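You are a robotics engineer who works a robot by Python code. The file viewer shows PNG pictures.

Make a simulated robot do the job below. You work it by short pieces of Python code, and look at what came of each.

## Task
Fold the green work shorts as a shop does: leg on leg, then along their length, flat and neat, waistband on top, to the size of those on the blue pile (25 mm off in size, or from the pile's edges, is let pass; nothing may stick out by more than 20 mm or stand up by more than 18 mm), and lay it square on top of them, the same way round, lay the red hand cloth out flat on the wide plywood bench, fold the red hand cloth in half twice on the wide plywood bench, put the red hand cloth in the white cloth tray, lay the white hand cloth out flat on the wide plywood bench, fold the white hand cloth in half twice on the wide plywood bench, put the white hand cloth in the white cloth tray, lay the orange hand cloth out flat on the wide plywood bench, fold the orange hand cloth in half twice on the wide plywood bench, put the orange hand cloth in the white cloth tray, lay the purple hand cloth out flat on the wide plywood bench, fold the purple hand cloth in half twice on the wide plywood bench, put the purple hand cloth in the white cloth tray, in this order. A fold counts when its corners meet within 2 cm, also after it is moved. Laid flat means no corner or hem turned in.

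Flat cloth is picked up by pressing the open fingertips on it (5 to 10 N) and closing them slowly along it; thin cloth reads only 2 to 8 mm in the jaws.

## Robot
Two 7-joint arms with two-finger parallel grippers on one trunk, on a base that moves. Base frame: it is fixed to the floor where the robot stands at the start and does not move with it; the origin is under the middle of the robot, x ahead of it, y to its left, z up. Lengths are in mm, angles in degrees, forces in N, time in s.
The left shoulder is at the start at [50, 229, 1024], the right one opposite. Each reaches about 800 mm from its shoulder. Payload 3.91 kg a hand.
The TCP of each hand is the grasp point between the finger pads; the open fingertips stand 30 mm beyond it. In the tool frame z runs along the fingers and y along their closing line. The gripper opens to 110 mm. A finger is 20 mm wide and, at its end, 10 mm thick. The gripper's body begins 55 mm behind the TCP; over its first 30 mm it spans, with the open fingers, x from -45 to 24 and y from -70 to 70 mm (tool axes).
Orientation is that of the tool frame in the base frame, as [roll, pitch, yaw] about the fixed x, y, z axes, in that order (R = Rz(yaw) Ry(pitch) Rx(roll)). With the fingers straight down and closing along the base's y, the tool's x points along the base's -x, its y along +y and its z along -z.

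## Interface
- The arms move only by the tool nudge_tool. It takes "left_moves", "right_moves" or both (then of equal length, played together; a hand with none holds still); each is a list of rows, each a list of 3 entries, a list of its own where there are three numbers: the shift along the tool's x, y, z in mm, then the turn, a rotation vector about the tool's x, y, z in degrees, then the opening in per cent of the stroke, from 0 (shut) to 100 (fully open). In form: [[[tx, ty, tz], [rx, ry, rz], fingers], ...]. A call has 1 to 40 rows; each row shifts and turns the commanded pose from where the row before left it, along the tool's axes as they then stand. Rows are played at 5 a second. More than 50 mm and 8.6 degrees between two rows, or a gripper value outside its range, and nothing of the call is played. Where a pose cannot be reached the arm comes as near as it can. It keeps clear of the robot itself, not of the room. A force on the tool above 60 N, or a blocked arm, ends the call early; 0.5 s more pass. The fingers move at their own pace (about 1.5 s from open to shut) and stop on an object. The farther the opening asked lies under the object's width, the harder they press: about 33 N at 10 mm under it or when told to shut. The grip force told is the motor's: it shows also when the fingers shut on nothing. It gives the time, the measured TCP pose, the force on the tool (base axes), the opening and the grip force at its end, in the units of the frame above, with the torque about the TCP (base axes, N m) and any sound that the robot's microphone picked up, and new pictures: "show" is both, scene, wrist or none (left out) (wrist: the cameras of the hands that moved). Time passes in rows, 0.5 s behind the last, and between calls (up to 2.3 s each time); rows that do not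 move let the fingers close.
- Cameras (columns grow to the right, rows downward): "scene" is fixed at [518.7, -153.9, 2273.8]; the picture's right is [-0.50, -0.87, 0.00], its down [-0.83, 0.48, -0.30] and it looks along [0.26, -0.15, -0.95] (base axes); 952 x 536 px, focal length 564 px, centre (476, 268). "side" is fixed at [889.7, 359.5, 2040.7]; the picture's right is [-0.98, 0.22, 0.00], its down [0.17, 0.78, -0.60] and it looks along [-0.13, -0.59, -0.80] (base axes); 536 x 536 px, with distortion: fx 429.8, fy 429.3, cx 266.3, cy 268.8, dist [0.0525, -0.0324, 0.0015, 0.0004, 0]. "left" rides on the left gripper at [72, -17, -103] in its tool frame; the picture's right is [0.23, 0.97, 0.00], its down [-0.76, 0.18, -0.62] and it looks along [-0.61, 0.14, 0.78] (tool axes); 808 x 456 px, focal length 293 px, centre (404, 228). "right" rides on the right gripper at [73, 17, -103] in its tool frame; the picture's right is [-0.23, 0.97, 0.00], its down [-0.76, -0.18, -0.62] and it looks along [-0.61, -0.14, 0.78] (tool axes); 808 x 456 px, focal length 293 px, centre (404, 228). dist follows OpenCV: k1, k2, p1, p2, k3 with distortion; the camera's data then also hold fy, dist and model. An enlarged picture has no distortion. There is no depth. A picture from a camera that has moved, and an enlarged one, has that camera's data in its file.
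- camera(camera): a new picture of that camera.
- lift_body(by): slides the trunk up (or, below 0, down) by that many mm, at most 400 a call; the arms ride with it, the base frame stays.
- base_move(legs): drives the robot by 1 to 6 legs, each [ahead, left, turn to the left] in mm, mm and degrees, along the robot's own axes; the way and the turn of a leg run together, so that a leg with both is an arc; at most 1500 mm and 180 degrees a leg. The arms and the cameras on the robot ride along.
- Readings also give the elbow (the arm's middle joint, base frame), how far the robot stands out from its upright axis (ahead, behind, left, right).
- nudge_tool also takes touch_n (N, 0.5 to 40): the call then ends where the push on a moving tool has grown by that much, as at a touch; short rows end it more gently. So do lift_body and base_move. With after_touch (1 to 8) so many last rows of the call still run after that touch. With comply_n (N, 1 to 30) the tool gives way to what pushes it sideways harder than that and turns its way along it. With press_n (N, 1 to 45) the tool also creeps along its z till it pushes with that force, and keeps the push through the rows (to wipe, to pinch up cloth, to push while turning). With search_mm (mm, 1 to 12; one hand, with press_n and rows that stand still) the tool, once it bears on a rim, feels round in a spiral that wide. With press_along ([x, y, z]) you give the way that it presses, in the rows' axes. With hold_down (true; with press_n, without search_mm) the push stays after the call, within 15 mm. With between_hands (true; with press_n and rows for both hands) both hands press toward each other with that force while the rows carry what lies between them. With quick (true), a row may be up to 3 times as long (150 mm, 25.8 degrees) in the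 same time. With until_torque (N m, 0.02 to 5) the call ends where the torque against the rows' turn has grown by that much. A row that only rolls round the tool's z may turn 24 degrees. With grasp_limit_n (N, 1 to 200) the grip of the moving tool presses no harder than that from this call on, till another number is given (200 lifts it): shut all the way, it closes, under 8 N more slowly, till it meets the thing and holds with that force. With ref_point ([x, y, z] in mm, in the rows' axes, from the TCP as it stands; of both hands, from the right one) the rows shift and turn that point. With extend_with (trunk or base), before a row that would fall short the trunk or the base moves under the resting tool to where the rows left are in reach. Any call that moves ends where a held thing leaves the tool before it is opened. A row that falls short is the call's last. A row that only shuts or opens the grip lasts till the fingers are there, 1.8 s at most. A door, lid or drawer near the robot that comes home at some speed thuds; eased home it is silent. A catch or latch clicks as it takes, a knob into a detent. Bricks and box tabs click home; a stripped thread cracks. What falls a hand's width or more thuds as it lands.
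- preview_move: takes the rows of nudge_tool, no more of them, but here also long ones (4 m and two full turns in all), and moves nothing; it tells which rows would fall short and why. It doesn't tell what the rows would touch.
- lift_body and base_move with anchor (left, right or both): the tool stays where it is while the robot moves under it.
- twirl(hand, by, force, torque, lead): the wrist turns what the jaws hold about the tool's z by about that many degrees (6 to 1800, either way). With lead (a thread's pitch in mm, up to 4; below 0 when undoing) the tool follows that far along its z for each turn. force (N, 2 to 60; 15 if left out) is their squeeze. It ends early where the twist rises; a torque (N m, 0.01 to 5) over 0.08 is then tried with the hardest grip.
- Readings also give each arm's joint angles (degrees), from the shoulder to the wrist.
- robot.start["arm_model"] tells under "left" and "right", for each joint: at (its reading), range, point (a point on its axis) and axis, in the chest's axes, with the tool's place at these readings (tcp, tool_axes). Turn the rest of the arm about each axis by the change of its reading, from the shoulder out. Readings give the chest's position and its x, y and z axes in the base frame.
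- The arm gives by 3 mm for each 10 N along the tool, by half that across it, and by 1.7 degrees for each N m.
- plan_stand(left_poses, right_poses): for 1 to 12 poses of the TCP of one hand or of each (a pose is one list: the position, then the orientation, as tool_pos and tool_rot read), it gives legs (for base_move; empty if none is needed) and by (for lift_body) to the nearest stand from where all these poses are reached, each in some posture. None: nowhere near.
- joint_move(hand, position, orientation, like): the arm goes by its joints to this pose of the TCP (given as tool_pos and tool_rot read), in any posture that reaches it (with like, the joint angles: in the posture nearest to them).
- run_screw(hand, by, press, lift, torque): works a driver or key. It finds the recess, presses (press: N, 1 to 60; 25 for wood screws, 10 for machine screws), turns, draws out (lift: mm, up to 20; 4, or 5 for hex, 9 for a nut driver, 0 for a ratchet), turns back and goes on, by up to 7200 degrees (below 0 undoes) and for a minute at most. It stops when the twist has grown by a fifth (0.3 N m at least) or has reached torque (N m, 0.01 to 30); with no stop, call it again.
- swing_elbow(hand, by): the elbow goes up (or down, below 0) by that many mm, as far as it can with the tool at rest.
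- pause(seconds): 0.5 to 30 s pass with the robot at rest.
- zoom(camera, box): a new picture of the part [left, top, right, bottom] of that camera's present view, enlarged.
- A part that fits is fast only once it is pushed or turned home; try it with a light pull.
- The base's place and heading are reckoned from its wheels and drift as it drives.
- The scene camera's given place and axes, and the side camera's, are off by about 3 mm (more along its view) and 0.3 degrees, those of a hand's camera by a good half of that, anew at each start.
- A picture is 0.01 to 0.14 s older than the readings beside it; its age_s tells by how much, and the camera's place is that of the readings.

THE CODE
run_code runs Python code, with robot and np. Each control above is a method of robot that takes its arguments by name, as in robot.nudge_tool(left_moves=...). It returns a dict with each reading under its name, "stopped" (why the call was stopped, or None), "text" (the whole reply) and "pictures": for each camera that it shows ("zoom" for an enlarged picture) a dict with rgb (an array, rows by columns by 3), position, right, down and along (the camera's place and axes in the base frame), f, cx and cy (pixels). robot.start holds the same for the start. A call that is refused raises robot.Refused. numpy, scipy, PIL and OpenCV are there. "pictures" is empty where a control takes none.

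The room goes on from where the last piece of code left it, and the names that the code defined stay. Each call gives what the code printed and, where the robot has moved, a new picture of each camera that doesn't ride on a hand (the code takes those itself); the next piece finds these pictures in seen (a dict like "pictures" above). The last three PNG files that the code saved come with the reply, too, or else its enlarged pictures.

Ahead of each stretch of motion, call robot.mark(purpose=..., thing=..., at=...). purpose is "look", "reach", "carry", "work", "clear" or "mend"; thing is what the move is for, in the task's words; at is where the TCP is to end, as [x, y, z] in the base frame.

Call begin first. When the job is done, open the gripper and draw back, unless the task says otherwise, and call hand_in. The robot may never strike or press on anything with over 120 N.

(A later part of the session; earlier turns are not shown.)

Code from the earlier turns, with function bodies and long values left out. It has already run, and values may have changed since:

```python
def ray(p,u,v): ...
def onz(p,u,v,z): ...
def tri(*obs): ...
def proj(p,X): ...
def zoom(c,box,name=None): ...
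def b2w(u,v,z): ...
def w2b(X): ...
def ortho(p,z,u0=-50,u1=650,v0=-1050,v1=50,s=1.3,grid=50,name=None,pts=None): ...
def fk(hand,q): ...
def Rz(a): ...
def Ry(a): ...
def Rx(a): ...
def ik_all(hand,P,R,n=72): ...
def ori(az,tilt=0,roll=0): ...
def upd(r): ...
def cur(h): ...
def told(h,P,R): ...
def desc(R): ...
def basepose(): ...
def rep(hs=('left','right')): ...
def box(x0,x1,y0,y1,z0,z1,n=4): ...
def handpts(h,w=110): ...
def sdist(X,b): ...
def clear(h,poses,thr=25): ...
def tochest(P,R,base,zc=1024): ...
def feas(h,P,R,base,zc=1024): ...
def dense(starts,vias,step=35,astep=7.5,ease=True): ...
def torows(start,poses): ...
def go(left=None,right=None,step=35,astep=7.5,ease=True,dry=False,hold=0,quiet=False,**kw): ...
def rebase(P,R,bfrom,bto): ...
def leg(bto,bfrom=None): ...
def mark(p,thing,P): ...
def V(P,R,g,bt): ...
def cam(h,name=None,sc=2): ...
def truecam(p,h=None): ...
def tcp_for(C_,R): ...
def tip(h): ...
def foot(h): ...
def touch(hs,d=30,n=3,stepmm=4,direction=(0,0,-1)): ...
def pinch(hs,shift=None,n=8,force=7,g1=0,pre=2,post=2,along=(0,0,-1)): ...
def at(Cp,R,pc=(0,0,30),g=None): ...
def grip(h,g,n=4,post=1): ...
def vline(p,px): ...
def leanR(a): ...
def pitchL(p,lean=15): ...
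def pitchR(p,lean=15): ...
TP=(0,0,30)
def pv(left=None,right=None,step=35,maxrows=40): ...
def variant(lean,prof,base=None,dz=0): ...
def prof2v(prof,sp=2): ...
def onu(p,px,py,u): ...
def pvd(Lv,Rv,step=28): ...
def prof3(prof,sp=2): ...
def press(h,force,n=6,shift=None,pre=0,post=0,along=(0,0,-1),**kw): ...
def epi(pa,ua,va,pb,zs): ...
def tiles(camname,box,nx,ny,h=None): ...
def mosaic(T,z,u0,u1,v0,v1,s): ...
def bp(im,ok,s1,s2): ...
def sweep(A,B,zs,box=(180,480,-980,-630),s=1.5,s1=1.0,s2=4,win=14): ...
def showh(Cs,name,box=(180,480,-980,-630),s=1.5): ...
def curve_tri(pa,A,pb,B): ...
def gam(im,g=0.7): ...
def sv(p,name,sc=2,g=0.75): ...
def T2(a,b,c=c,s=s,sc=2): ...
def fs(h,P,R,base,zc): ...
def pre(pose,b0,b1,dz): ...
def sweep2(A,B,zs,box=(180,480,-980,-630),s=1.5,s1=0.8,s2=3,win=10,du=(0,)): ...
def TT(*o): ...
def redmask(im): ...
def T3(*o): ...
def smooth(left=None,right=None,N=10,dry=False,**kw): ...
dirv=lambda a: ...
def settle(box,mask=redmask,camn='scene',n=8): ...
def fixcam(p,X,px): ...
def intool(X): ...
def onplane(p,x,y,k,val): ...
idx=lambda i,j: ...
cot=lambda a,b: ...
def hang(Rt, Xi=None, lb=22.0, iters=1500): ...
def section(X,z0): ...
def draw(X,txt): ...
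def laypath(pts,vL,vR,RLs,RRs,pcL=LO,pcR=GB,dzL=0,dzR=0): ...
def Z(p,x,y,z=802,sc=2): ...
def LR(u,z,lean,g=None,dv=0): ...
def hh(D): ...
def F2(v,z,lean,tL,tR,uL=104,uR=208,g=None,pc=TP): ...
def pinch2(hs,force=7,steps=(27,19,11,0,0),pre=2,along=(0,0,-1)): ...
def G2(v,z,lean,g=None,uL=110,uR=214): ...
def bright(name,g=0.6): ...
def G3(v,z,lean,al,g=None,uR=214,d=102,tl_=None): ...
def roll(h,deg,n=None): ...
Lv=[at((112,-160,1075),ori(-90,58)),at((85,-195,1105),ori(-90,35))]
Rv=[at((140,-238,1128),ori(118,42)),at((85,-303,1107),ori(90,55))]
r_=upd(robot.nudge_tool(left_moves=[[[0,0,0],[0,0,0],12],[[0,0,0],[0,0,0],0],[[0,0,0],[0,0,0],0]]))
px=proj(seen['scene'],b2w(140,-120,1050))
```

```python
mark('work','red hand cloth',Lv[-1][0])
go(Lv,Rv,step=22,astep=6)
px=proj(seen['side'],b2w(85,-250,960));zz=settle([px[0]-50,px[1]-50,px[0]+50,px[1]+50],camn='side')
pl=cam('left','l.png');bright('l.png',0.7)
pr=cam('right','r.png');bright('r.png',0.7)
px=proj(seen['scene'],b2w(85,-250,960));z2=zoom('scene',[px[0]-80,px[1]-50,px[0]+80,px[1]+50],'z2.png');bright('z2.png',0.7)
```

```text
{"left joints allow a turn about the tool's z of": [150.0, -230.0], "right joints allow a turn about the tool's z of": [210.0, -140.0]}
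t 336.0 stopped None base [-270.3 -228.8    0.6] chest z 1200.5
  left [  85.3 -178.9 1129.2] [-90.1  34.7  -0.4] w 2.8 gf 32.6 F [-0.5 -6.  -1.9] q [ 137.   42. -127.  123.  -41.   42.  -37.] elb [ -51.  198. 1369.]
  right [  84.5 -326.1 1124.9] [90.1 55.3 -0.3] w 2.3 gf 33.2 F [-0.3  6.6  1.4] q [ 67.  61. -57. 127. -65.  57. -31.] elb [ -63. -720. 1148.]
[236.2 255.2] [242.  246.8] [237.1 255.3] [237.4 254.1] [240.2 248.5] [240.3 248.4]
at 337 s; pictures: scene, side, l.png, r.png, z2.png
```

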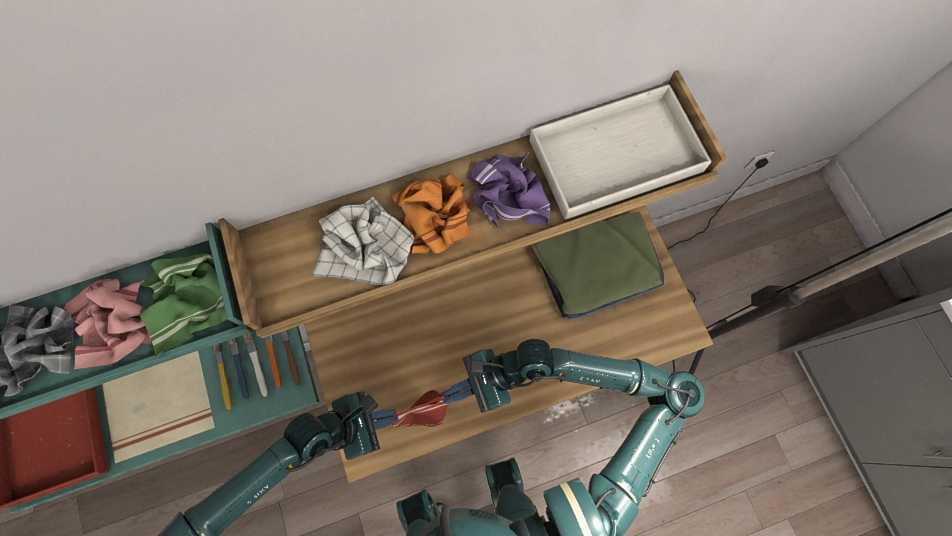

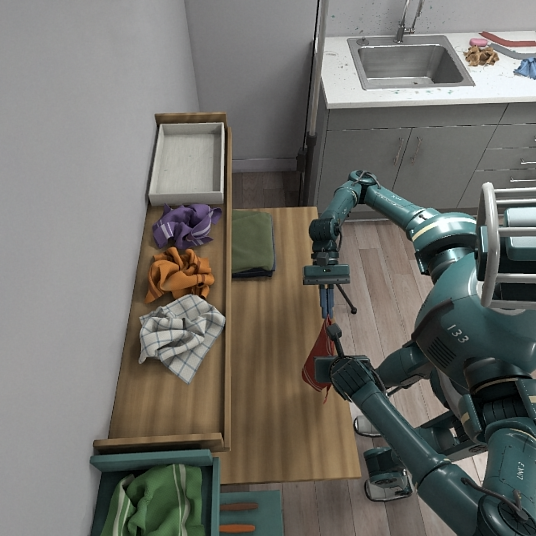

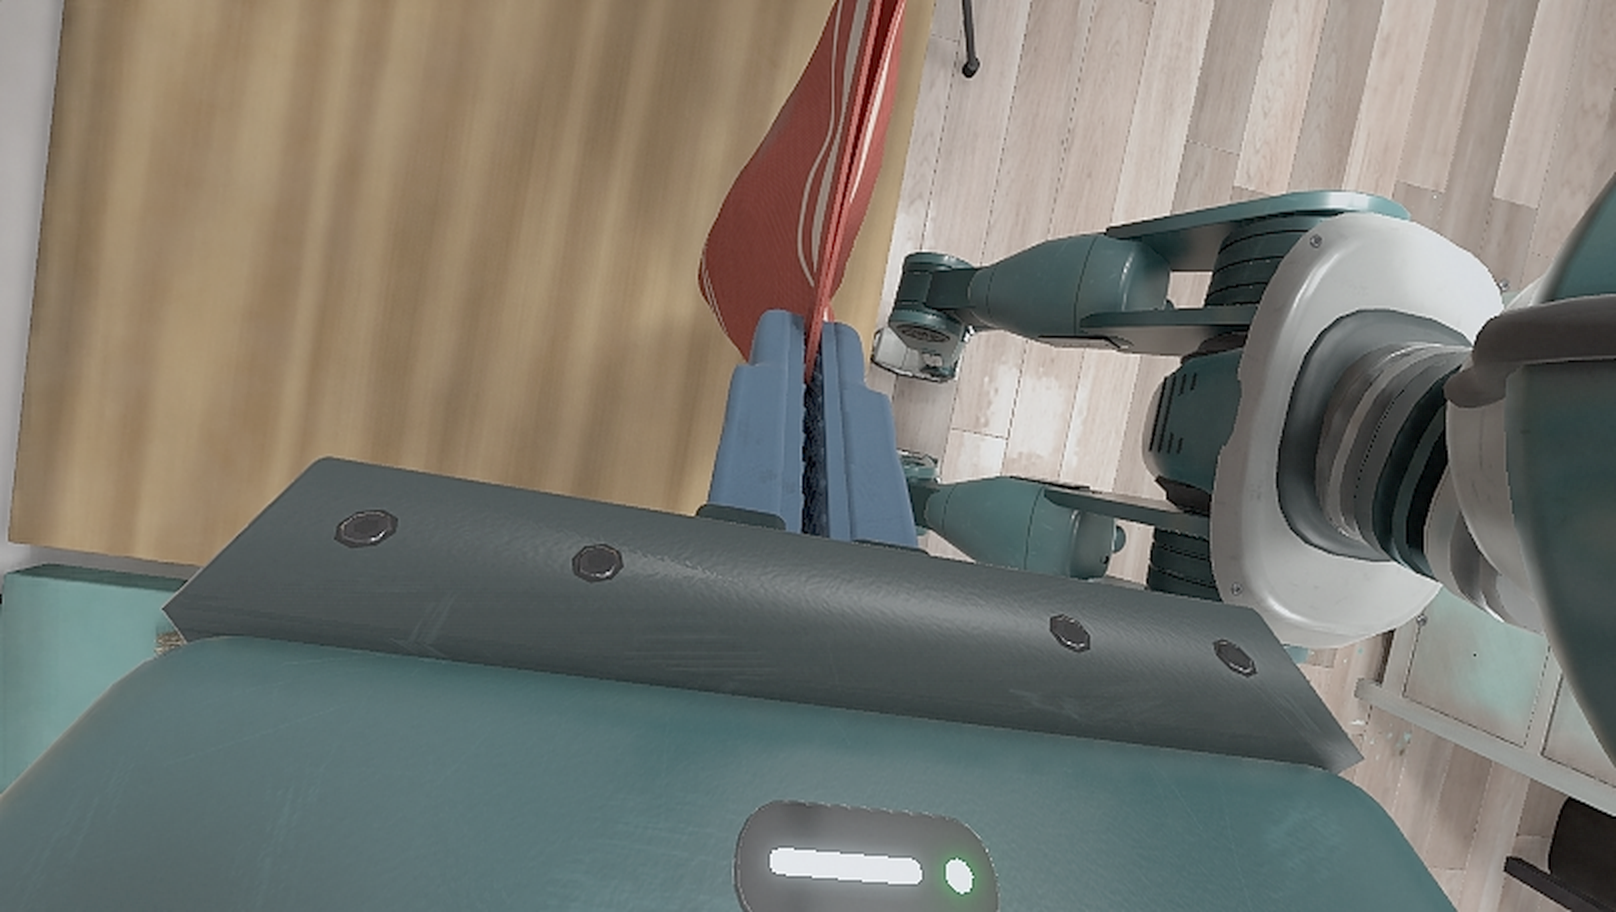

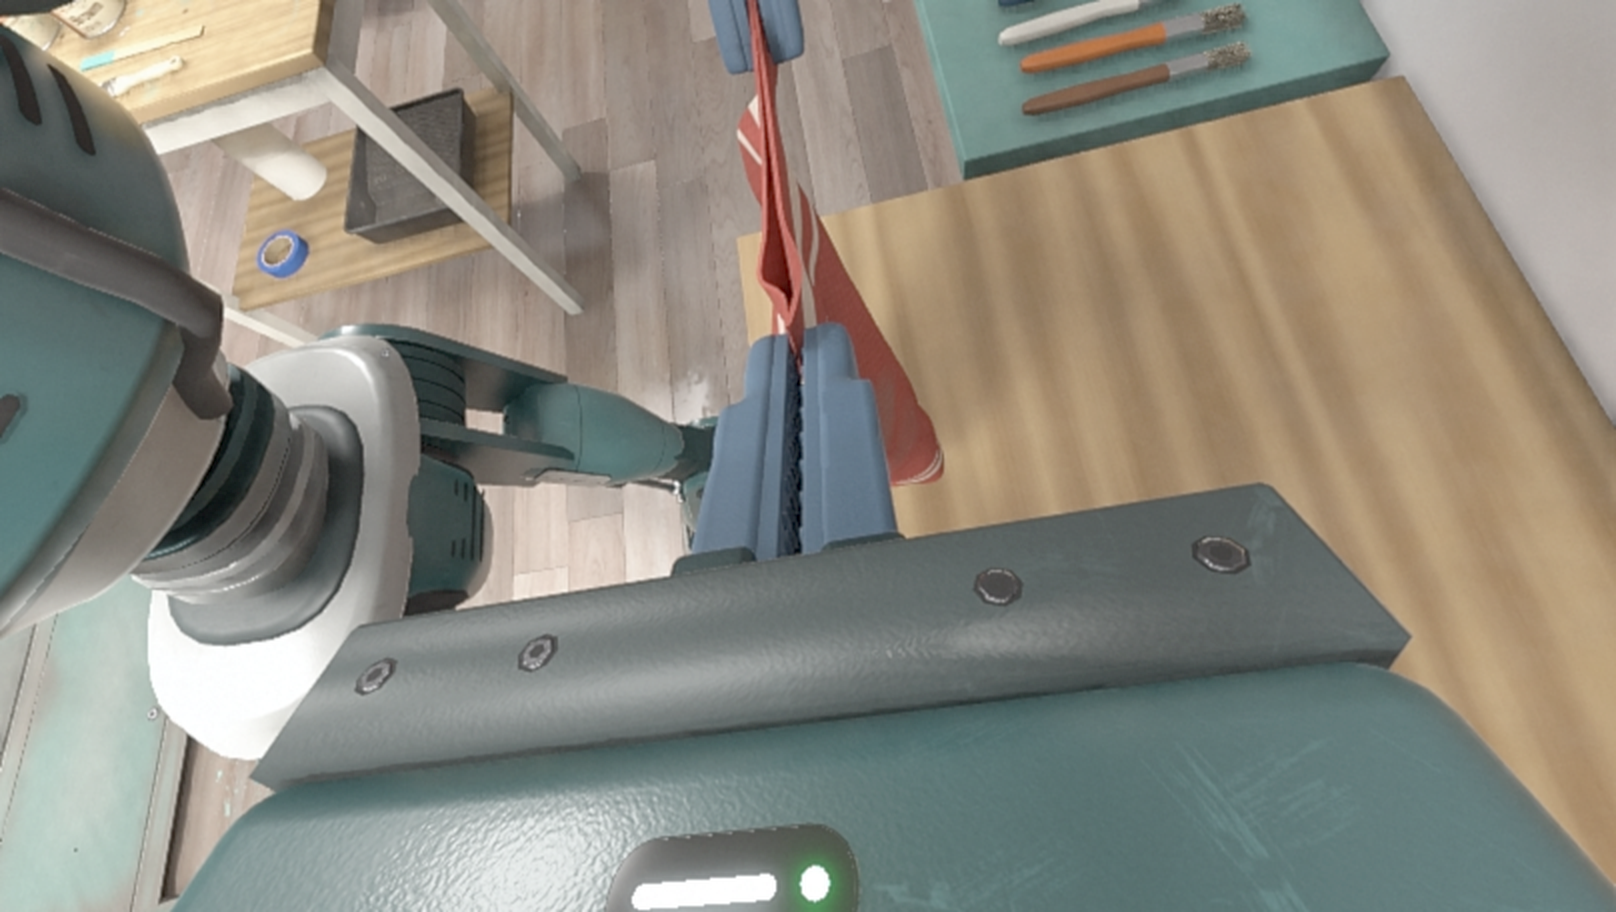

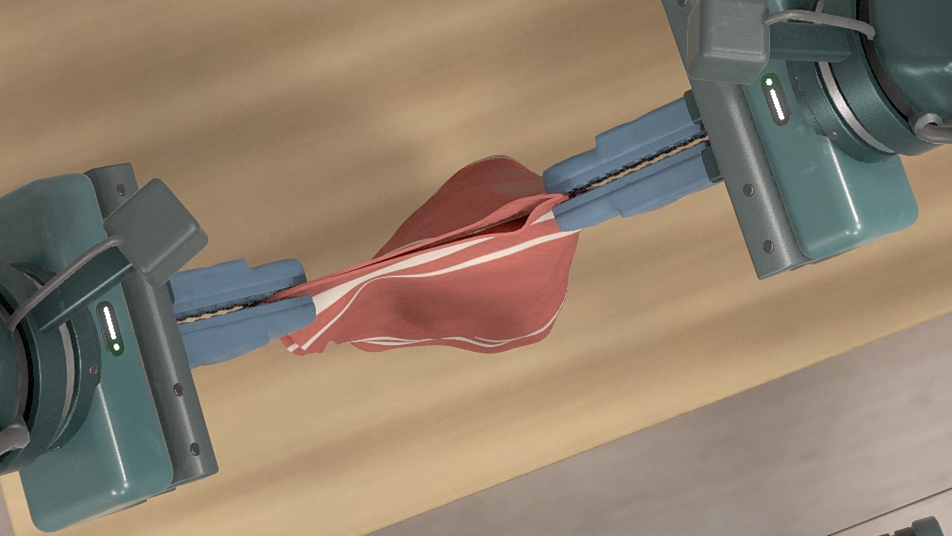

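```python
px=proj(seen['side'],b2w(90,-240,900));z3=zoom('side',[px[0]-36,px[1]-40,px[0]+36,px[1]+32],'z3.png');bright('z3.png')
px=proj(seen['scene'],b2w(85,-240,850));z2=zoom('scene',[px[0]-42,px[1]-26,px[0]+42,px[1]+26],'z2.png');bright('z2.png',0.7)
z4=zoom('left',[320,60,480,220],'z4.png');bright('z4.png')
```

```text
at 337 s; pictures: z3.png, z2.png, z4.png
```

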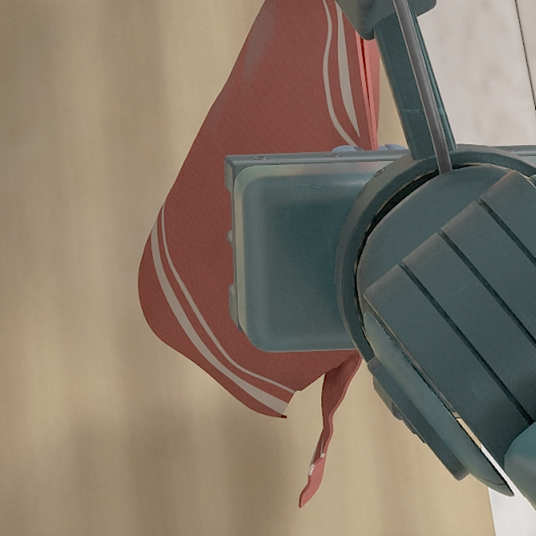

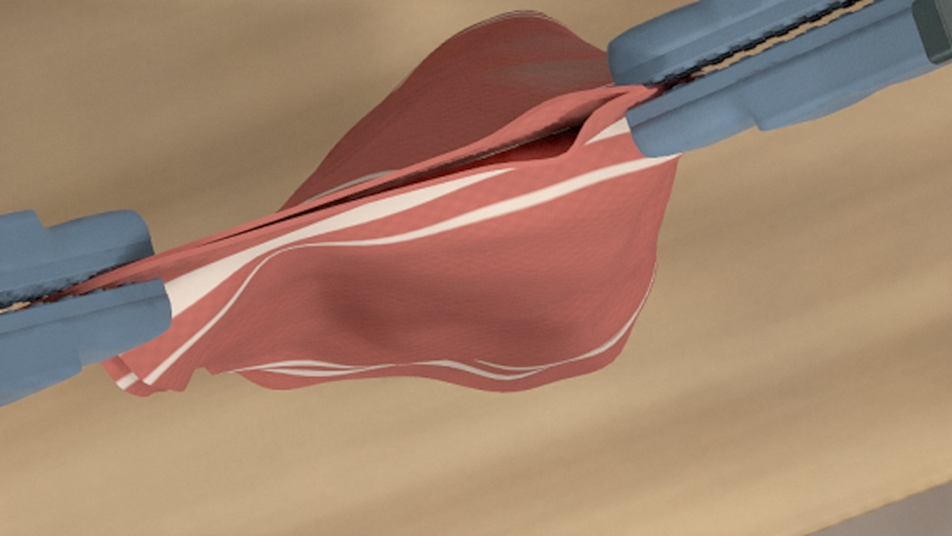

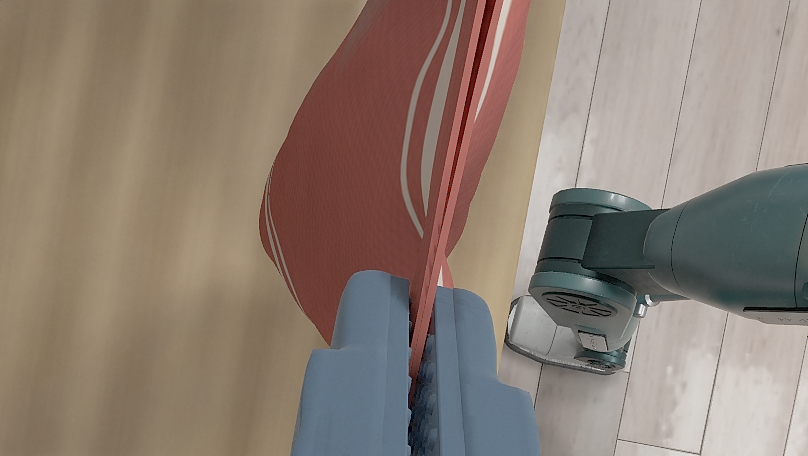

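```python
def S2(u,z,lean=0,tl_=35,tr_=55,vL=-197,vR=-299,g=None):
    return at((u,vL,z),Ry(-lean)@ori(-90,tl_),TP,g),at((u,vR,z+1),Ry(-lean)@ori(90,tr_),TP,g)
leg1=[S2(48,1085),S2(48,1058),S2(140,1045,tl_=33),S2(225,985,5,30),S2(292,918,12,28,52)]
D_=go([a for a,b in leg1],[b for a,b in leg1],step=22,dry=True);print(hh(D_))
```

```text
rows 18 {'left': {}, 'right': {}}
every row is in reach
[90, 88, 88, 88, 88, 88, 88, 87, 87, 87, 87, 87, 87, 87, 87, 87, 87, 87]
at 337 s; pictures: scene, side
```

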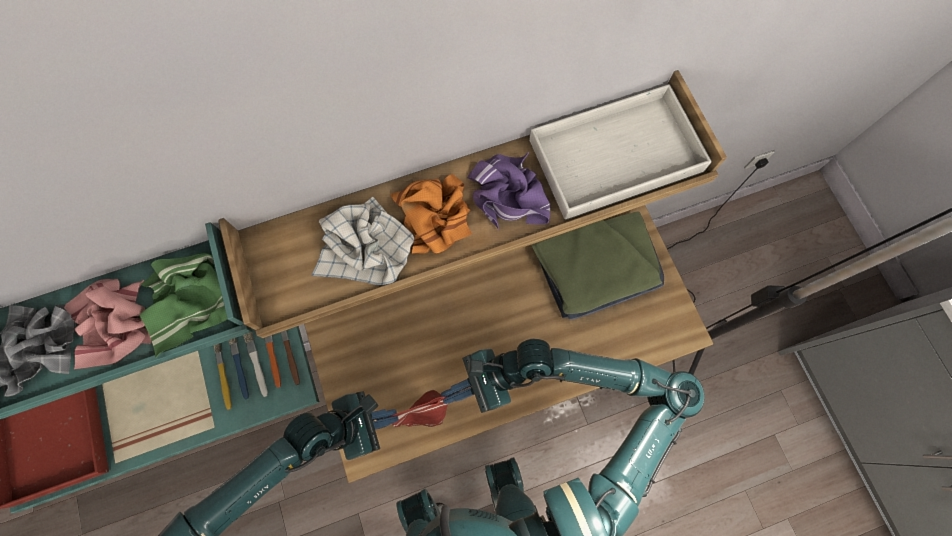

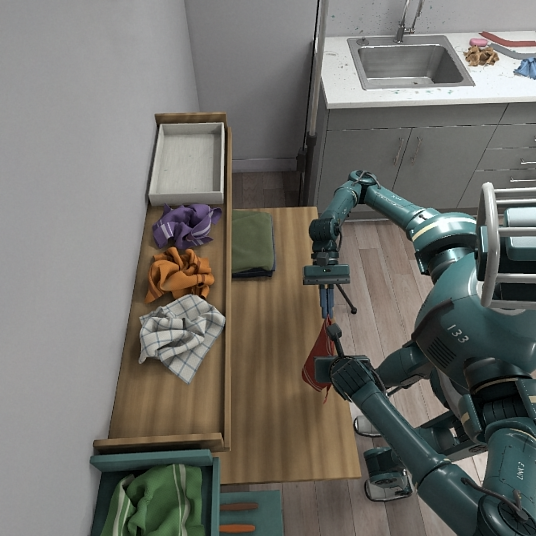

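```python
leg1=[S2(50,1082),S2(56,1058),S2(140,1045,tl_=33),S2(225,985,5,30),S2(292,918,12,28,52)]
mark('work','red hand cloth',leg1[-1][0][0])
go([a for a,b in leg1],[b for a,b in leg1],step=[20,18,22,22,22])
pl=cam('left','l.png');bright('l.png',0.8)
pr=cam('right','r.png');bright('r.png',0.8)
ps=zoom('scene',[310,270,560,460]);ortho(ps,803,20,360,-420,-80,2.4,20,'o.png');
```

```text
{"left joints allow a turn about the tool's z of": [120.0, -250.0], "right joints allow a turn about the tool's z of": [300.0, -90.0]}
t 341.5 stopped None base [-270.4 -228.8    0.6] chest z 1200.2
  left [ 286.9 -183.2  945.1] [-68.5  30.4  24.6] w 2.8 gf 33.5 F [ 0.1 -1.5 -1.7] q [ 102.   23. -126.   80.  -54.   34.  -56.] elb [  64.  109. 1248.]
  right [ 289.  -325.3  935.4] [ 81.2  52.9 -14.7] w 2.3 gf 33.5 F [-0.5  1.7  0.7] q [ 58.  35. -65.  75. -71.  56. -77.] elb [   9. -620. 1068.]
at 342 s; pictures: scene, side, l.png, r.png, o.png
```

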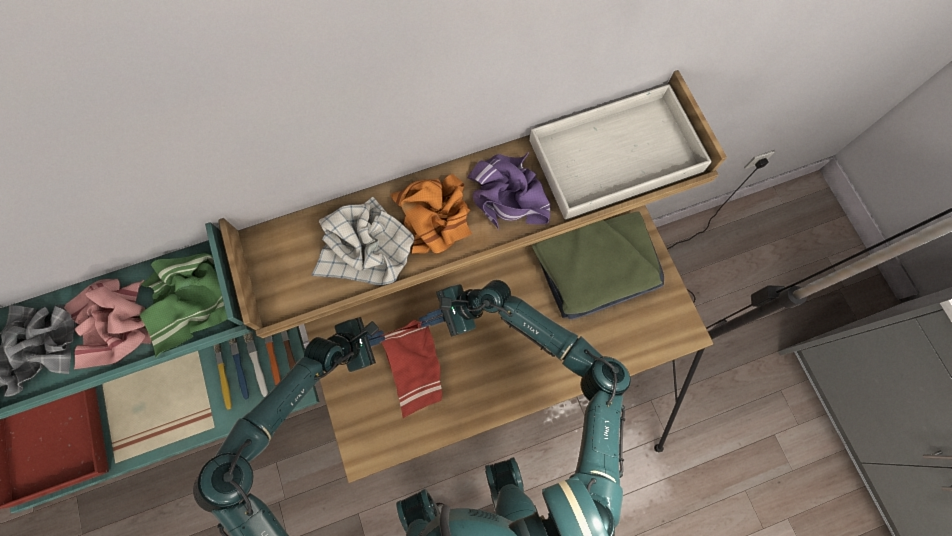

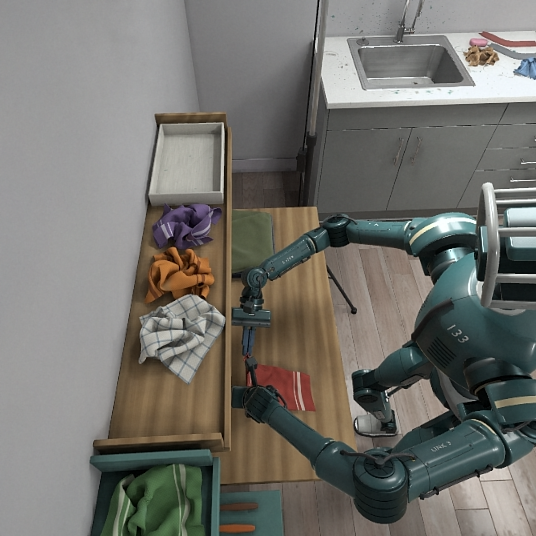

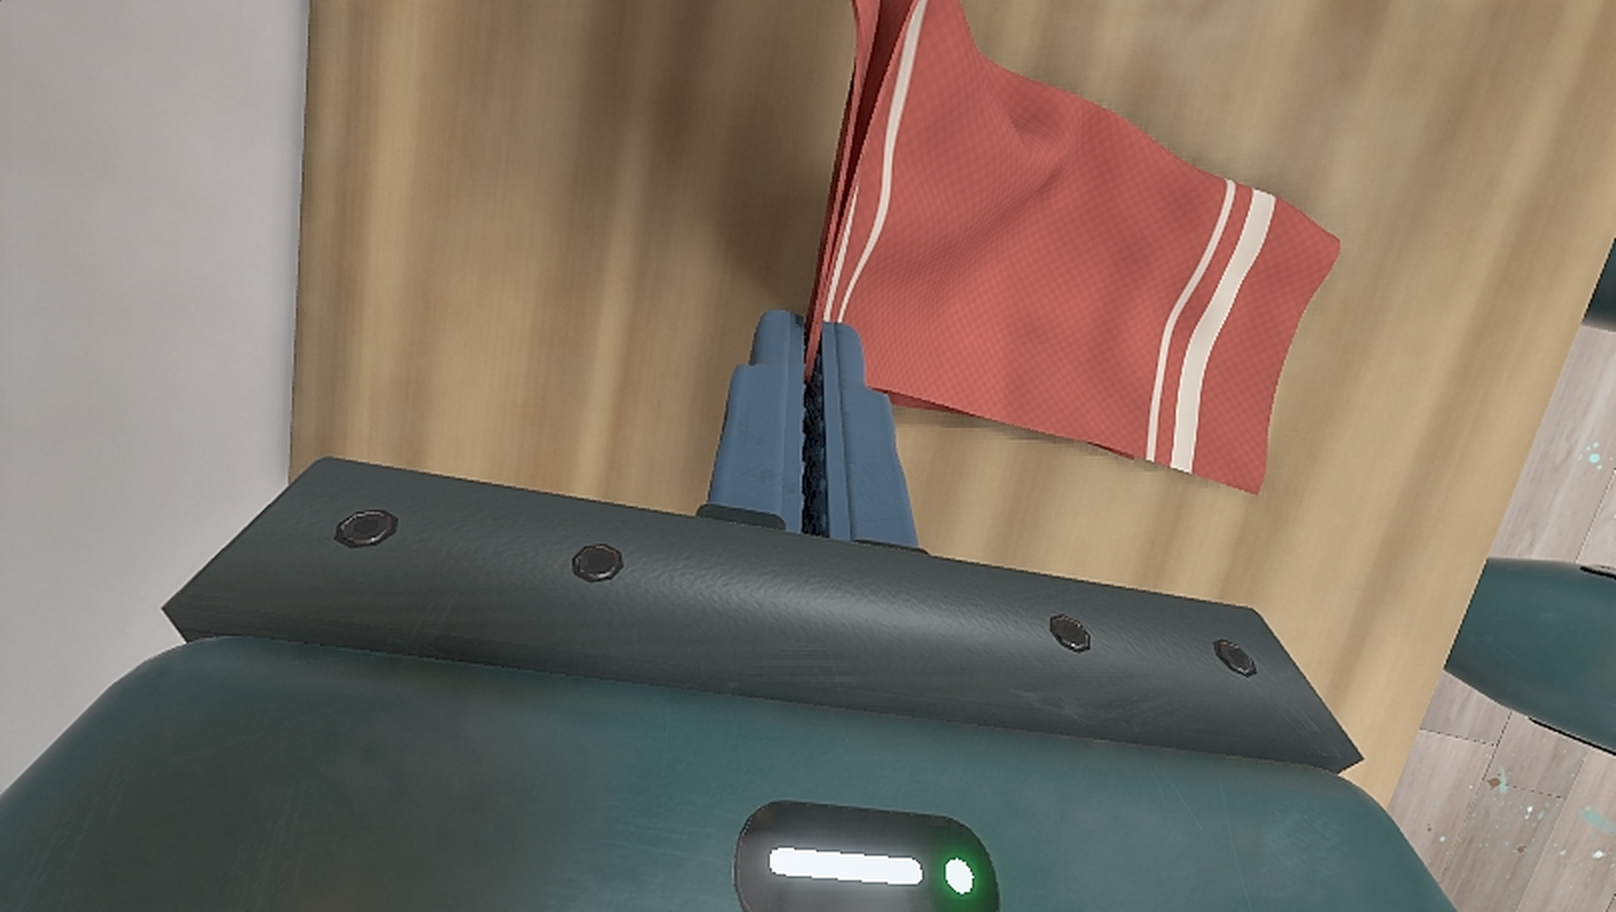

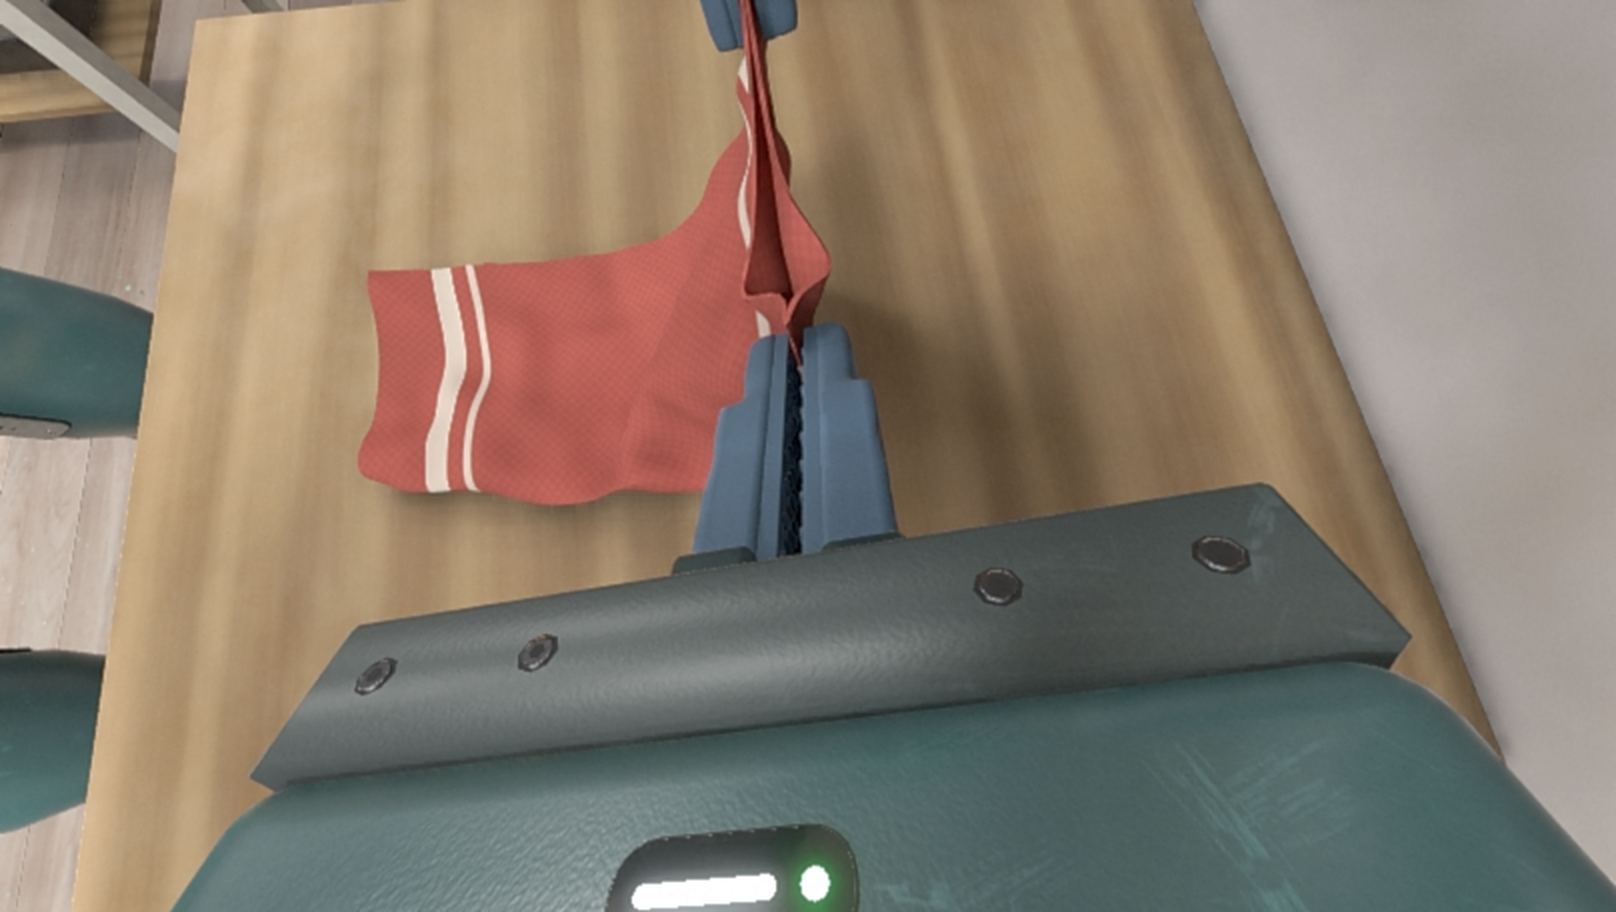

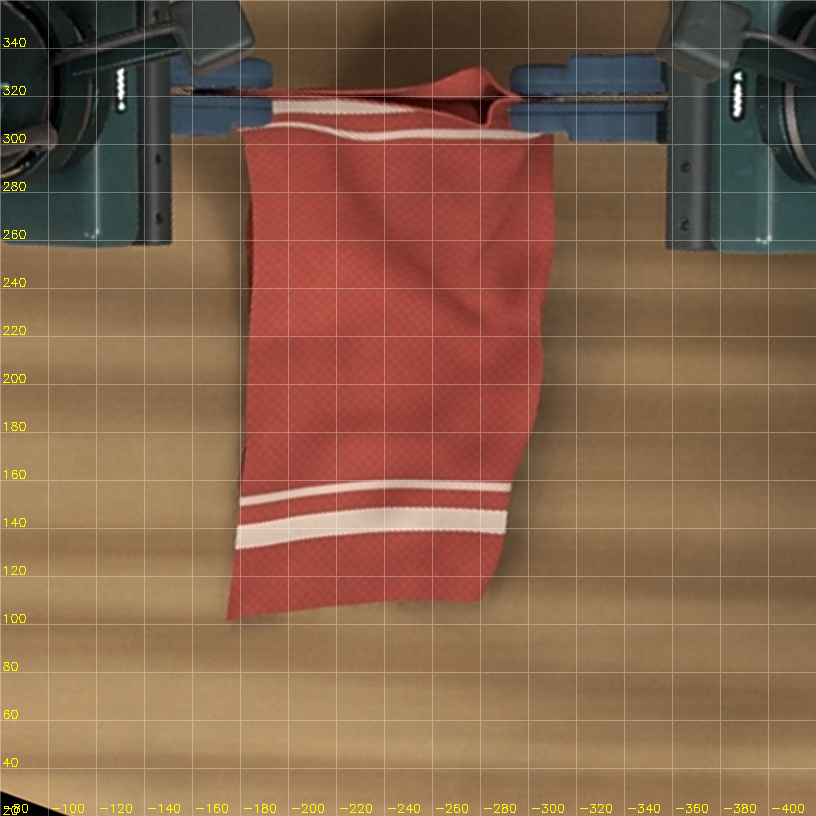

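```python
px=proj(seen['side'],b2w(160,-235,805));z3=zoom('side',[px[0]-32,px[1]-32,px[0]+32,px[1]+32],'z3.png');bright('z3.png')
z4=zoom('left',[470,70,700,260],'z4.png');bright('z4.png')
z1=zoom('right',[160,110,360,270],'z1.png');bright('z1.png')
tl=truecam(pl,'left');tr=truecam(pr,'right')
print(T3((tl,1260,494,2),(tr,369,270,2)),T3((tl,1340,243,2),(tr,359,462,2)),T3((tl,1230,181,2),(tr,476,490,2)))
```

```text
(array([  98.6, -179.8,  803.4]), [0.5, 0.5]) (array([ 110.3, -280.6,  818.4]), [1.1, 1.1]) (array([ 154. , -297.2,  812.8]), [0.4, 0.4])
at 342 s; pictures: z3.png, z4.png, z1.png
```

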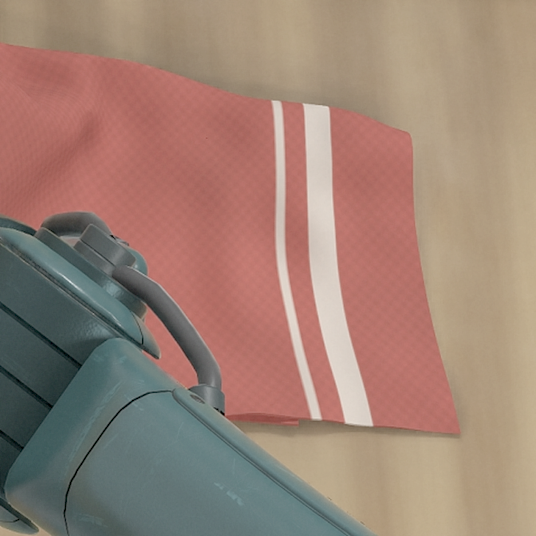

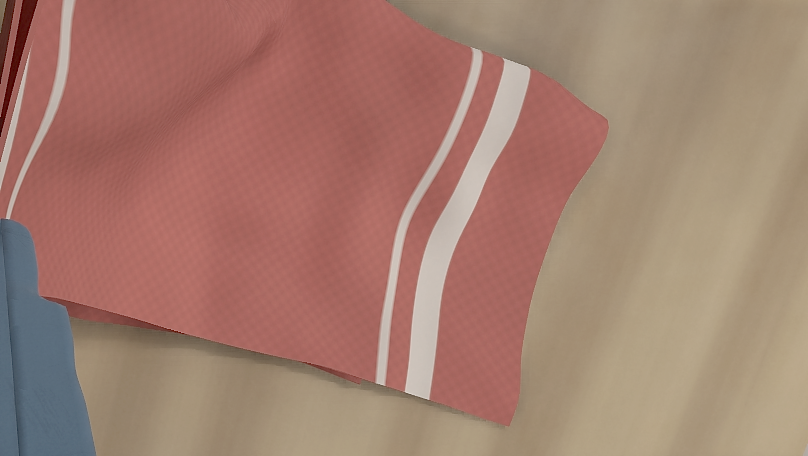

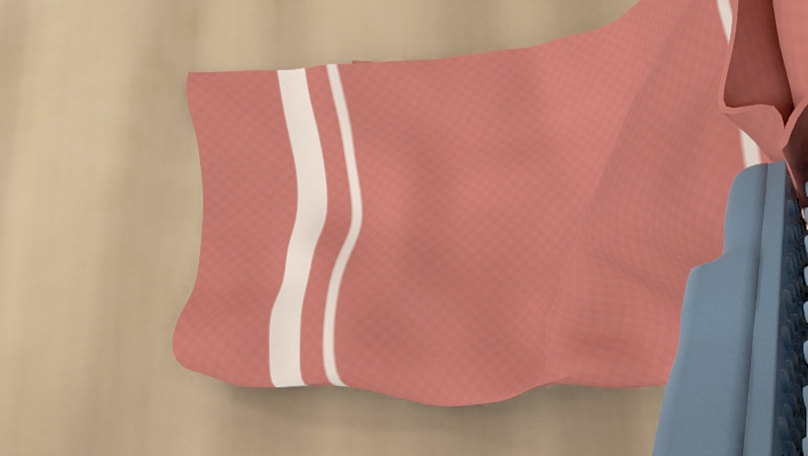

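```python
for ln,tl_,tr_ in[(-15,45,55),(-22,40,50),(-10,55,60)]:
    back=[S2(200,1010,4,32,54),S2(70,1085,-5,38,55),S2(-45,1080,ln,tl_,tr_),S2(-48,960,ln,tl_,tr_)]
    fw=[S2(20,915,ln*0.6,tl_-5,tr_-3),S2(150,900,0,32,52),S2(290,905,12,28,52)]
    D_=go([a for a,b in back+fw],[b for a,b in back+fw],step=28,dry=True);print(min(hh(D_)))
```

```text
rows 32 {'left': {}, 'right': {}}
left hand would fall short: row 15 (row 15: joint 4 at its end (1 is at the shoulder); short by 5.0 mm and 1.0 degrees; another posture of the arm reaches the last pose; with extend_with the robot looks for a place from which the rows are in reach)
right hand would fall short: row 14, 15 (row 14: joint 4 at its end (1 is at the shoulder); short by 21.0 mm and 2.0 degrees; another posture of the arm reaches the last pose; with extend_with the robot looks for a place from which the rows are in reach)
87
rows 32 {'left': {}, 'right': {}}
every row is in reach
86
rows 33 {'left': {}, 'right': {}}
left hand would fall short: row 14, 15 (row 14: joint 4 at its end (1 is at the shoulder); short by 9.0 mm and 1.0 degrees; another posture of the arm reaches the last pose; with extend_with the robot looks for a place from which the rows are in reach)
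right hand would fall short: row 14, 15 (row 14: joint 4 at its end (1 is at the shoulder); short by 21.0 mm and 1.0 degrees; another posture of the arm reaches the last pose; with extend_with the robot looks for a place from which the rows are in reach)
86
at 342 s; pictures: scene, side
```

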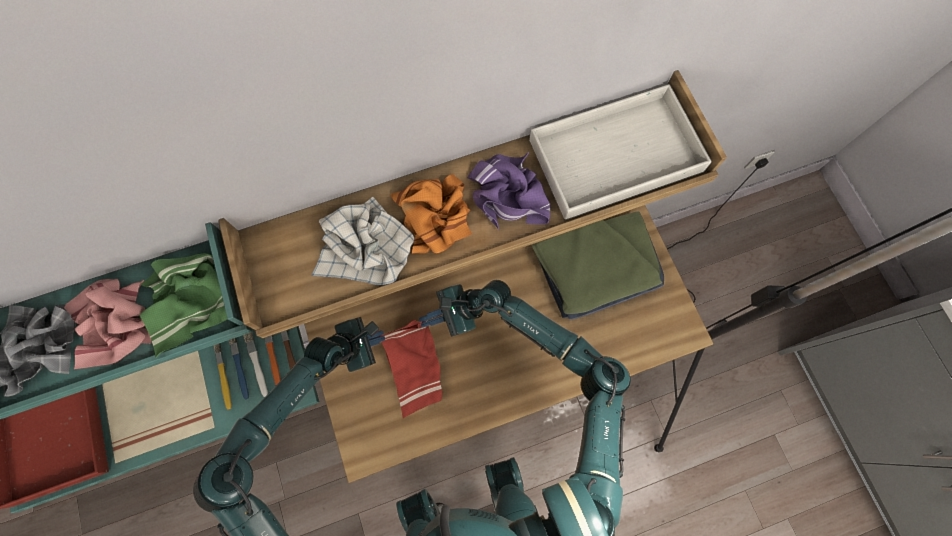

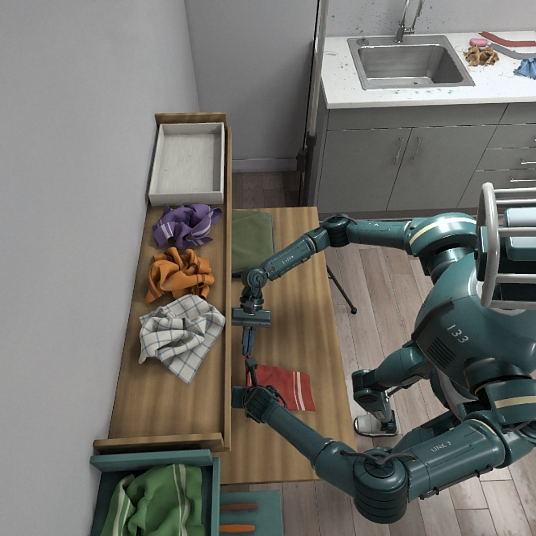

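```python
ln,tl_,tr_=-26,38,48
back=[S2(200,1015,4,32,54),S2(70,1088,-8,37,52),S2(-55,1082,ln,tl_,tr_)]
down=[S2(-58,960,ln,tl_,tr_)]
D_=go([a for a,b in back+down],[b for a,b in back+down],step=28,dry=True)
mark('mend','red hand cloth',down[-1][0][0])
go([a for a,b in back],[b for a,b in back],step=26)
px=proj(seen['side'],b2w(-40,-240,920));zz=settle([px[0]-50,px[1]-50,px[0]+50,px[1]+50],camn='side');sv(zz,'z3.png',1);bright('z3.png')
pl=cam('left','l.png');bright('l.png',0.8)
px=proj(seen['scene'],b2w(-40,-240,900));z2=zoom('scene',[px[0]-70,px[1]-50,px[0]+70,min(535,px[1]+40)],'z2.png');bright('z2.png',0.7)
```

```text
rows 21 {'left': {('body', 'shelf'): (24, 2), ('body', 'lip'): (24, 2)}, 'right': {}}
every row is in reach
{"left joints allow a turn about the tool's z of": [170.0, -230.0], "right joints allow a turn about the tool's z of": [190.0, -180.0]}
t 345.7 stopped None base [-270.3 -228.8    0.6] chest z 1200.3
  left [ -44.4 -177.8 1103.5] [-119.4   45.   -38.3] w 2.8 gf 32.4 F [-0.2 -1.7 -1.1] q [ 130.   50. -124.  139.  -31.   43.  -28.] elb [ -56.  229. 1328.]
  right [ -47.1 -318.9 1100.8] [111.2  52.4  33.1] w 2.3 gf 32.9 F [0.2 2.3 0.3] q [ 69.  66. -63. 144. -57.  59.  -8.] elb [ -79. -731. 1158.]
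[178.9 297.8] [153.7 316.1] [156.  315.3] [168.8 302. ] [154.1 315. ] [162.5 307.9] [165.6 305.2] [165.6 305.3]
at 348 s; pictures: scene, side, z3.png, l.png, z2.png
```

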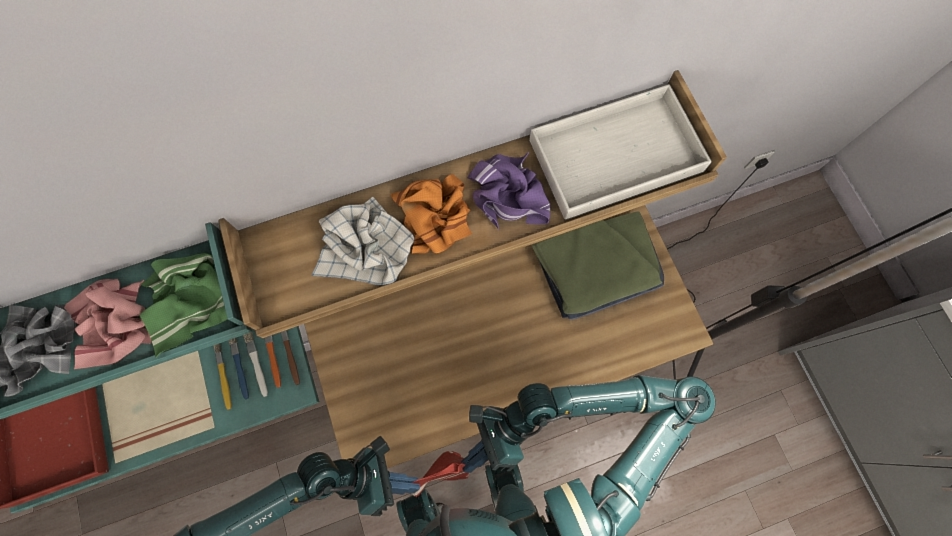

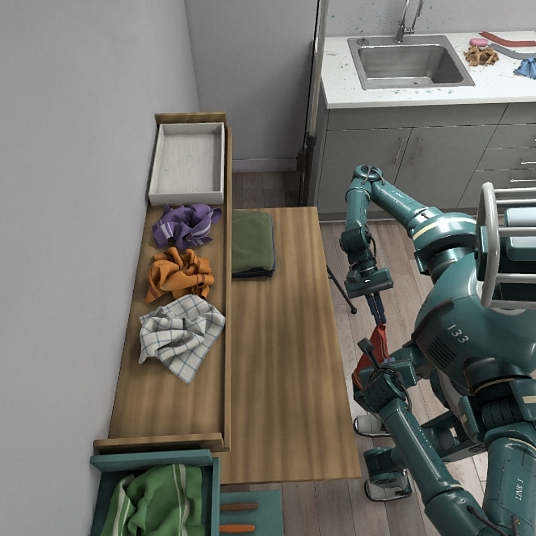

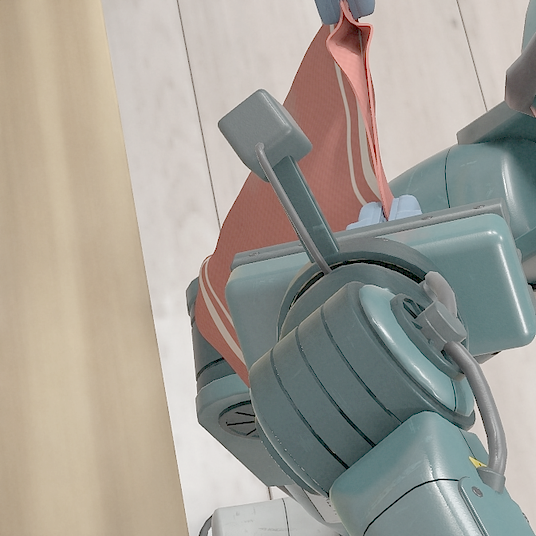

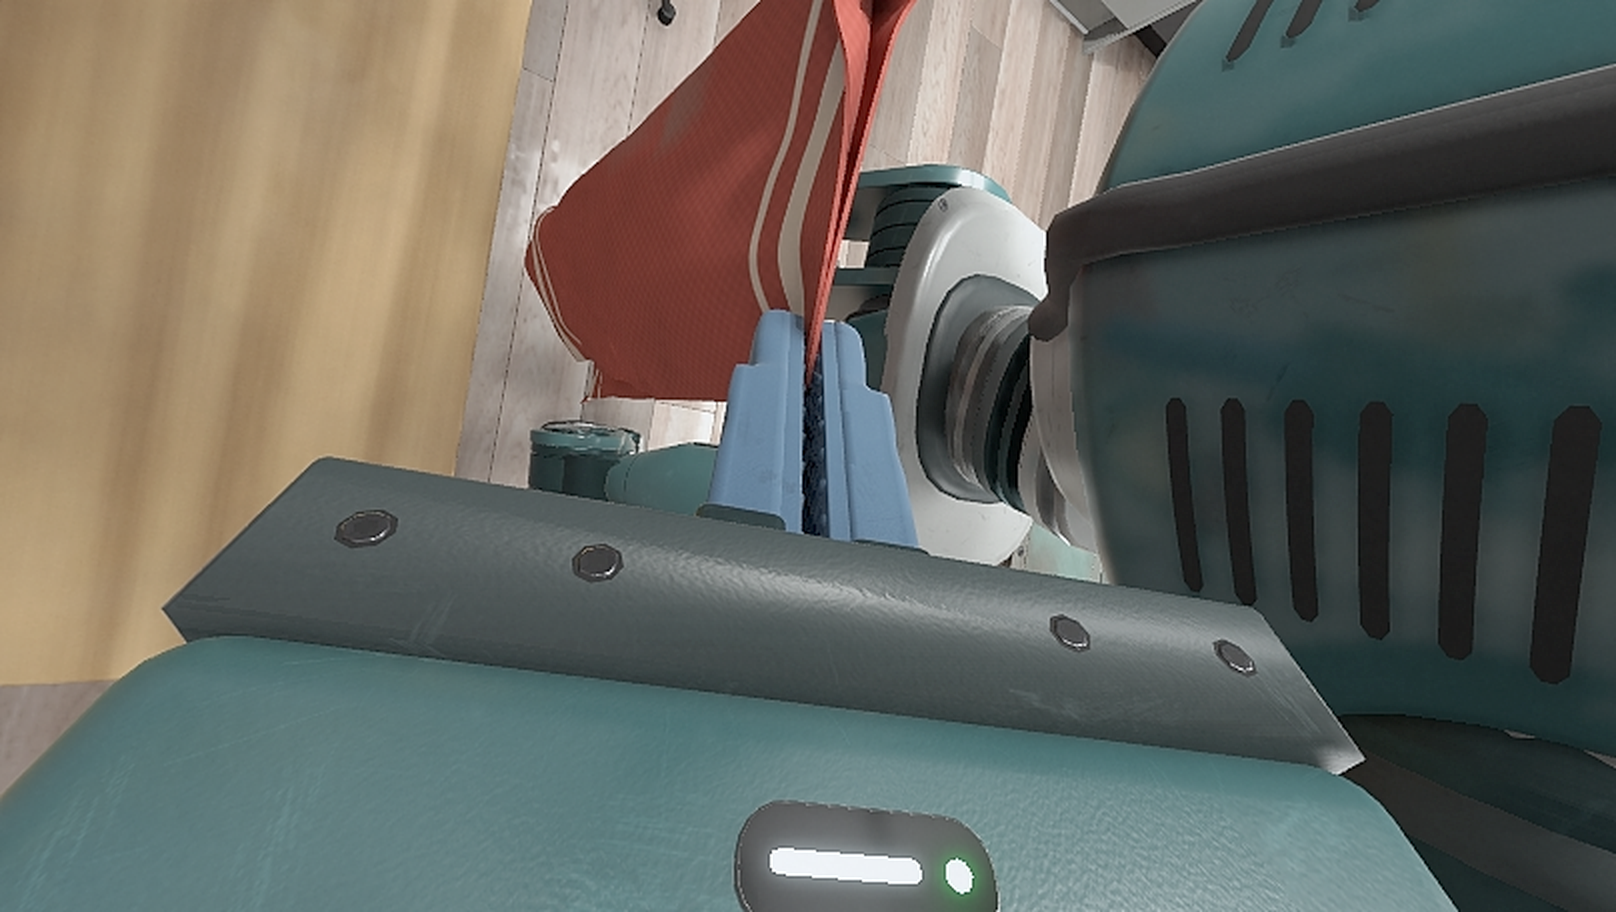

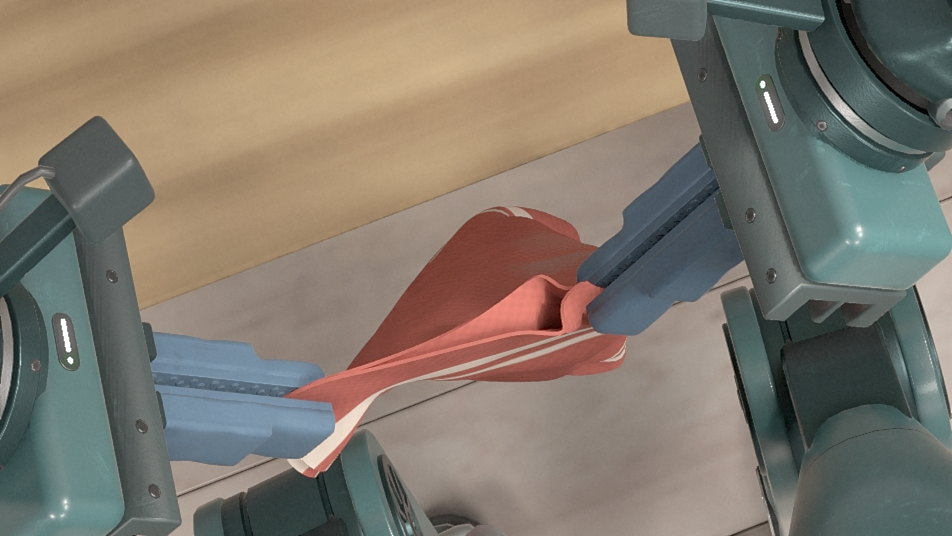

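```python
path=[S2(-57,985,ln,tl_,tr_),S2(-45,905,-22,36,48),S2(30,880,-10,33,50),S2(160,885,2,31,52),S2(292,908,12,28,52)]
D_=go([a for a,b in path],[b for a,b in path],step=24,dry=True)
mark('work','red hand cloth',path[-1][0][0])
go([a for a,b in path],[b for a,b in path],step=[26,24,22,22,20])
pl=cam('left','l.png');bright('l.png',0.8)
pr=cam('right','r.png');bright('r.png',0.8)
ps=zoom('scene',[310,270,560,460]);ortho(ps,803,0,340,-420,-80,2.4,20,'o.png');
```

```text
rows 23 {'left': {}, 'right': {}}
every row is in reach
{"left joints allow a turn about the tool's z of": [120.0, -250.0], "right joints allow a turn about the tool's z of": [300.0, -90.0]}
t 353.2 stopped None base [-270.4 -228.8    0.6] chest z 1200.1
  left [ 286.2 -182.1  933.1] [-68.6  30.1  24.4] w 2.8 gf 32.8 F [-0.3 -0.8 -1.2] q [  91.   28. -110.   80.  -73.   42.  -49.] elb [  60.  129. 1196.]
  right [ 288.1 -323.4  926.5] [ 80.9  53.1 -15.1] w 2.3 gf 32.7 F [-0.4  1.   0.4] q [ 58.  35. -67.  74. -70.  54. -78.] elb [   9. -620. 1068.]
at 353 s; pictures: scene, side, l.png, r.png, o.png
```

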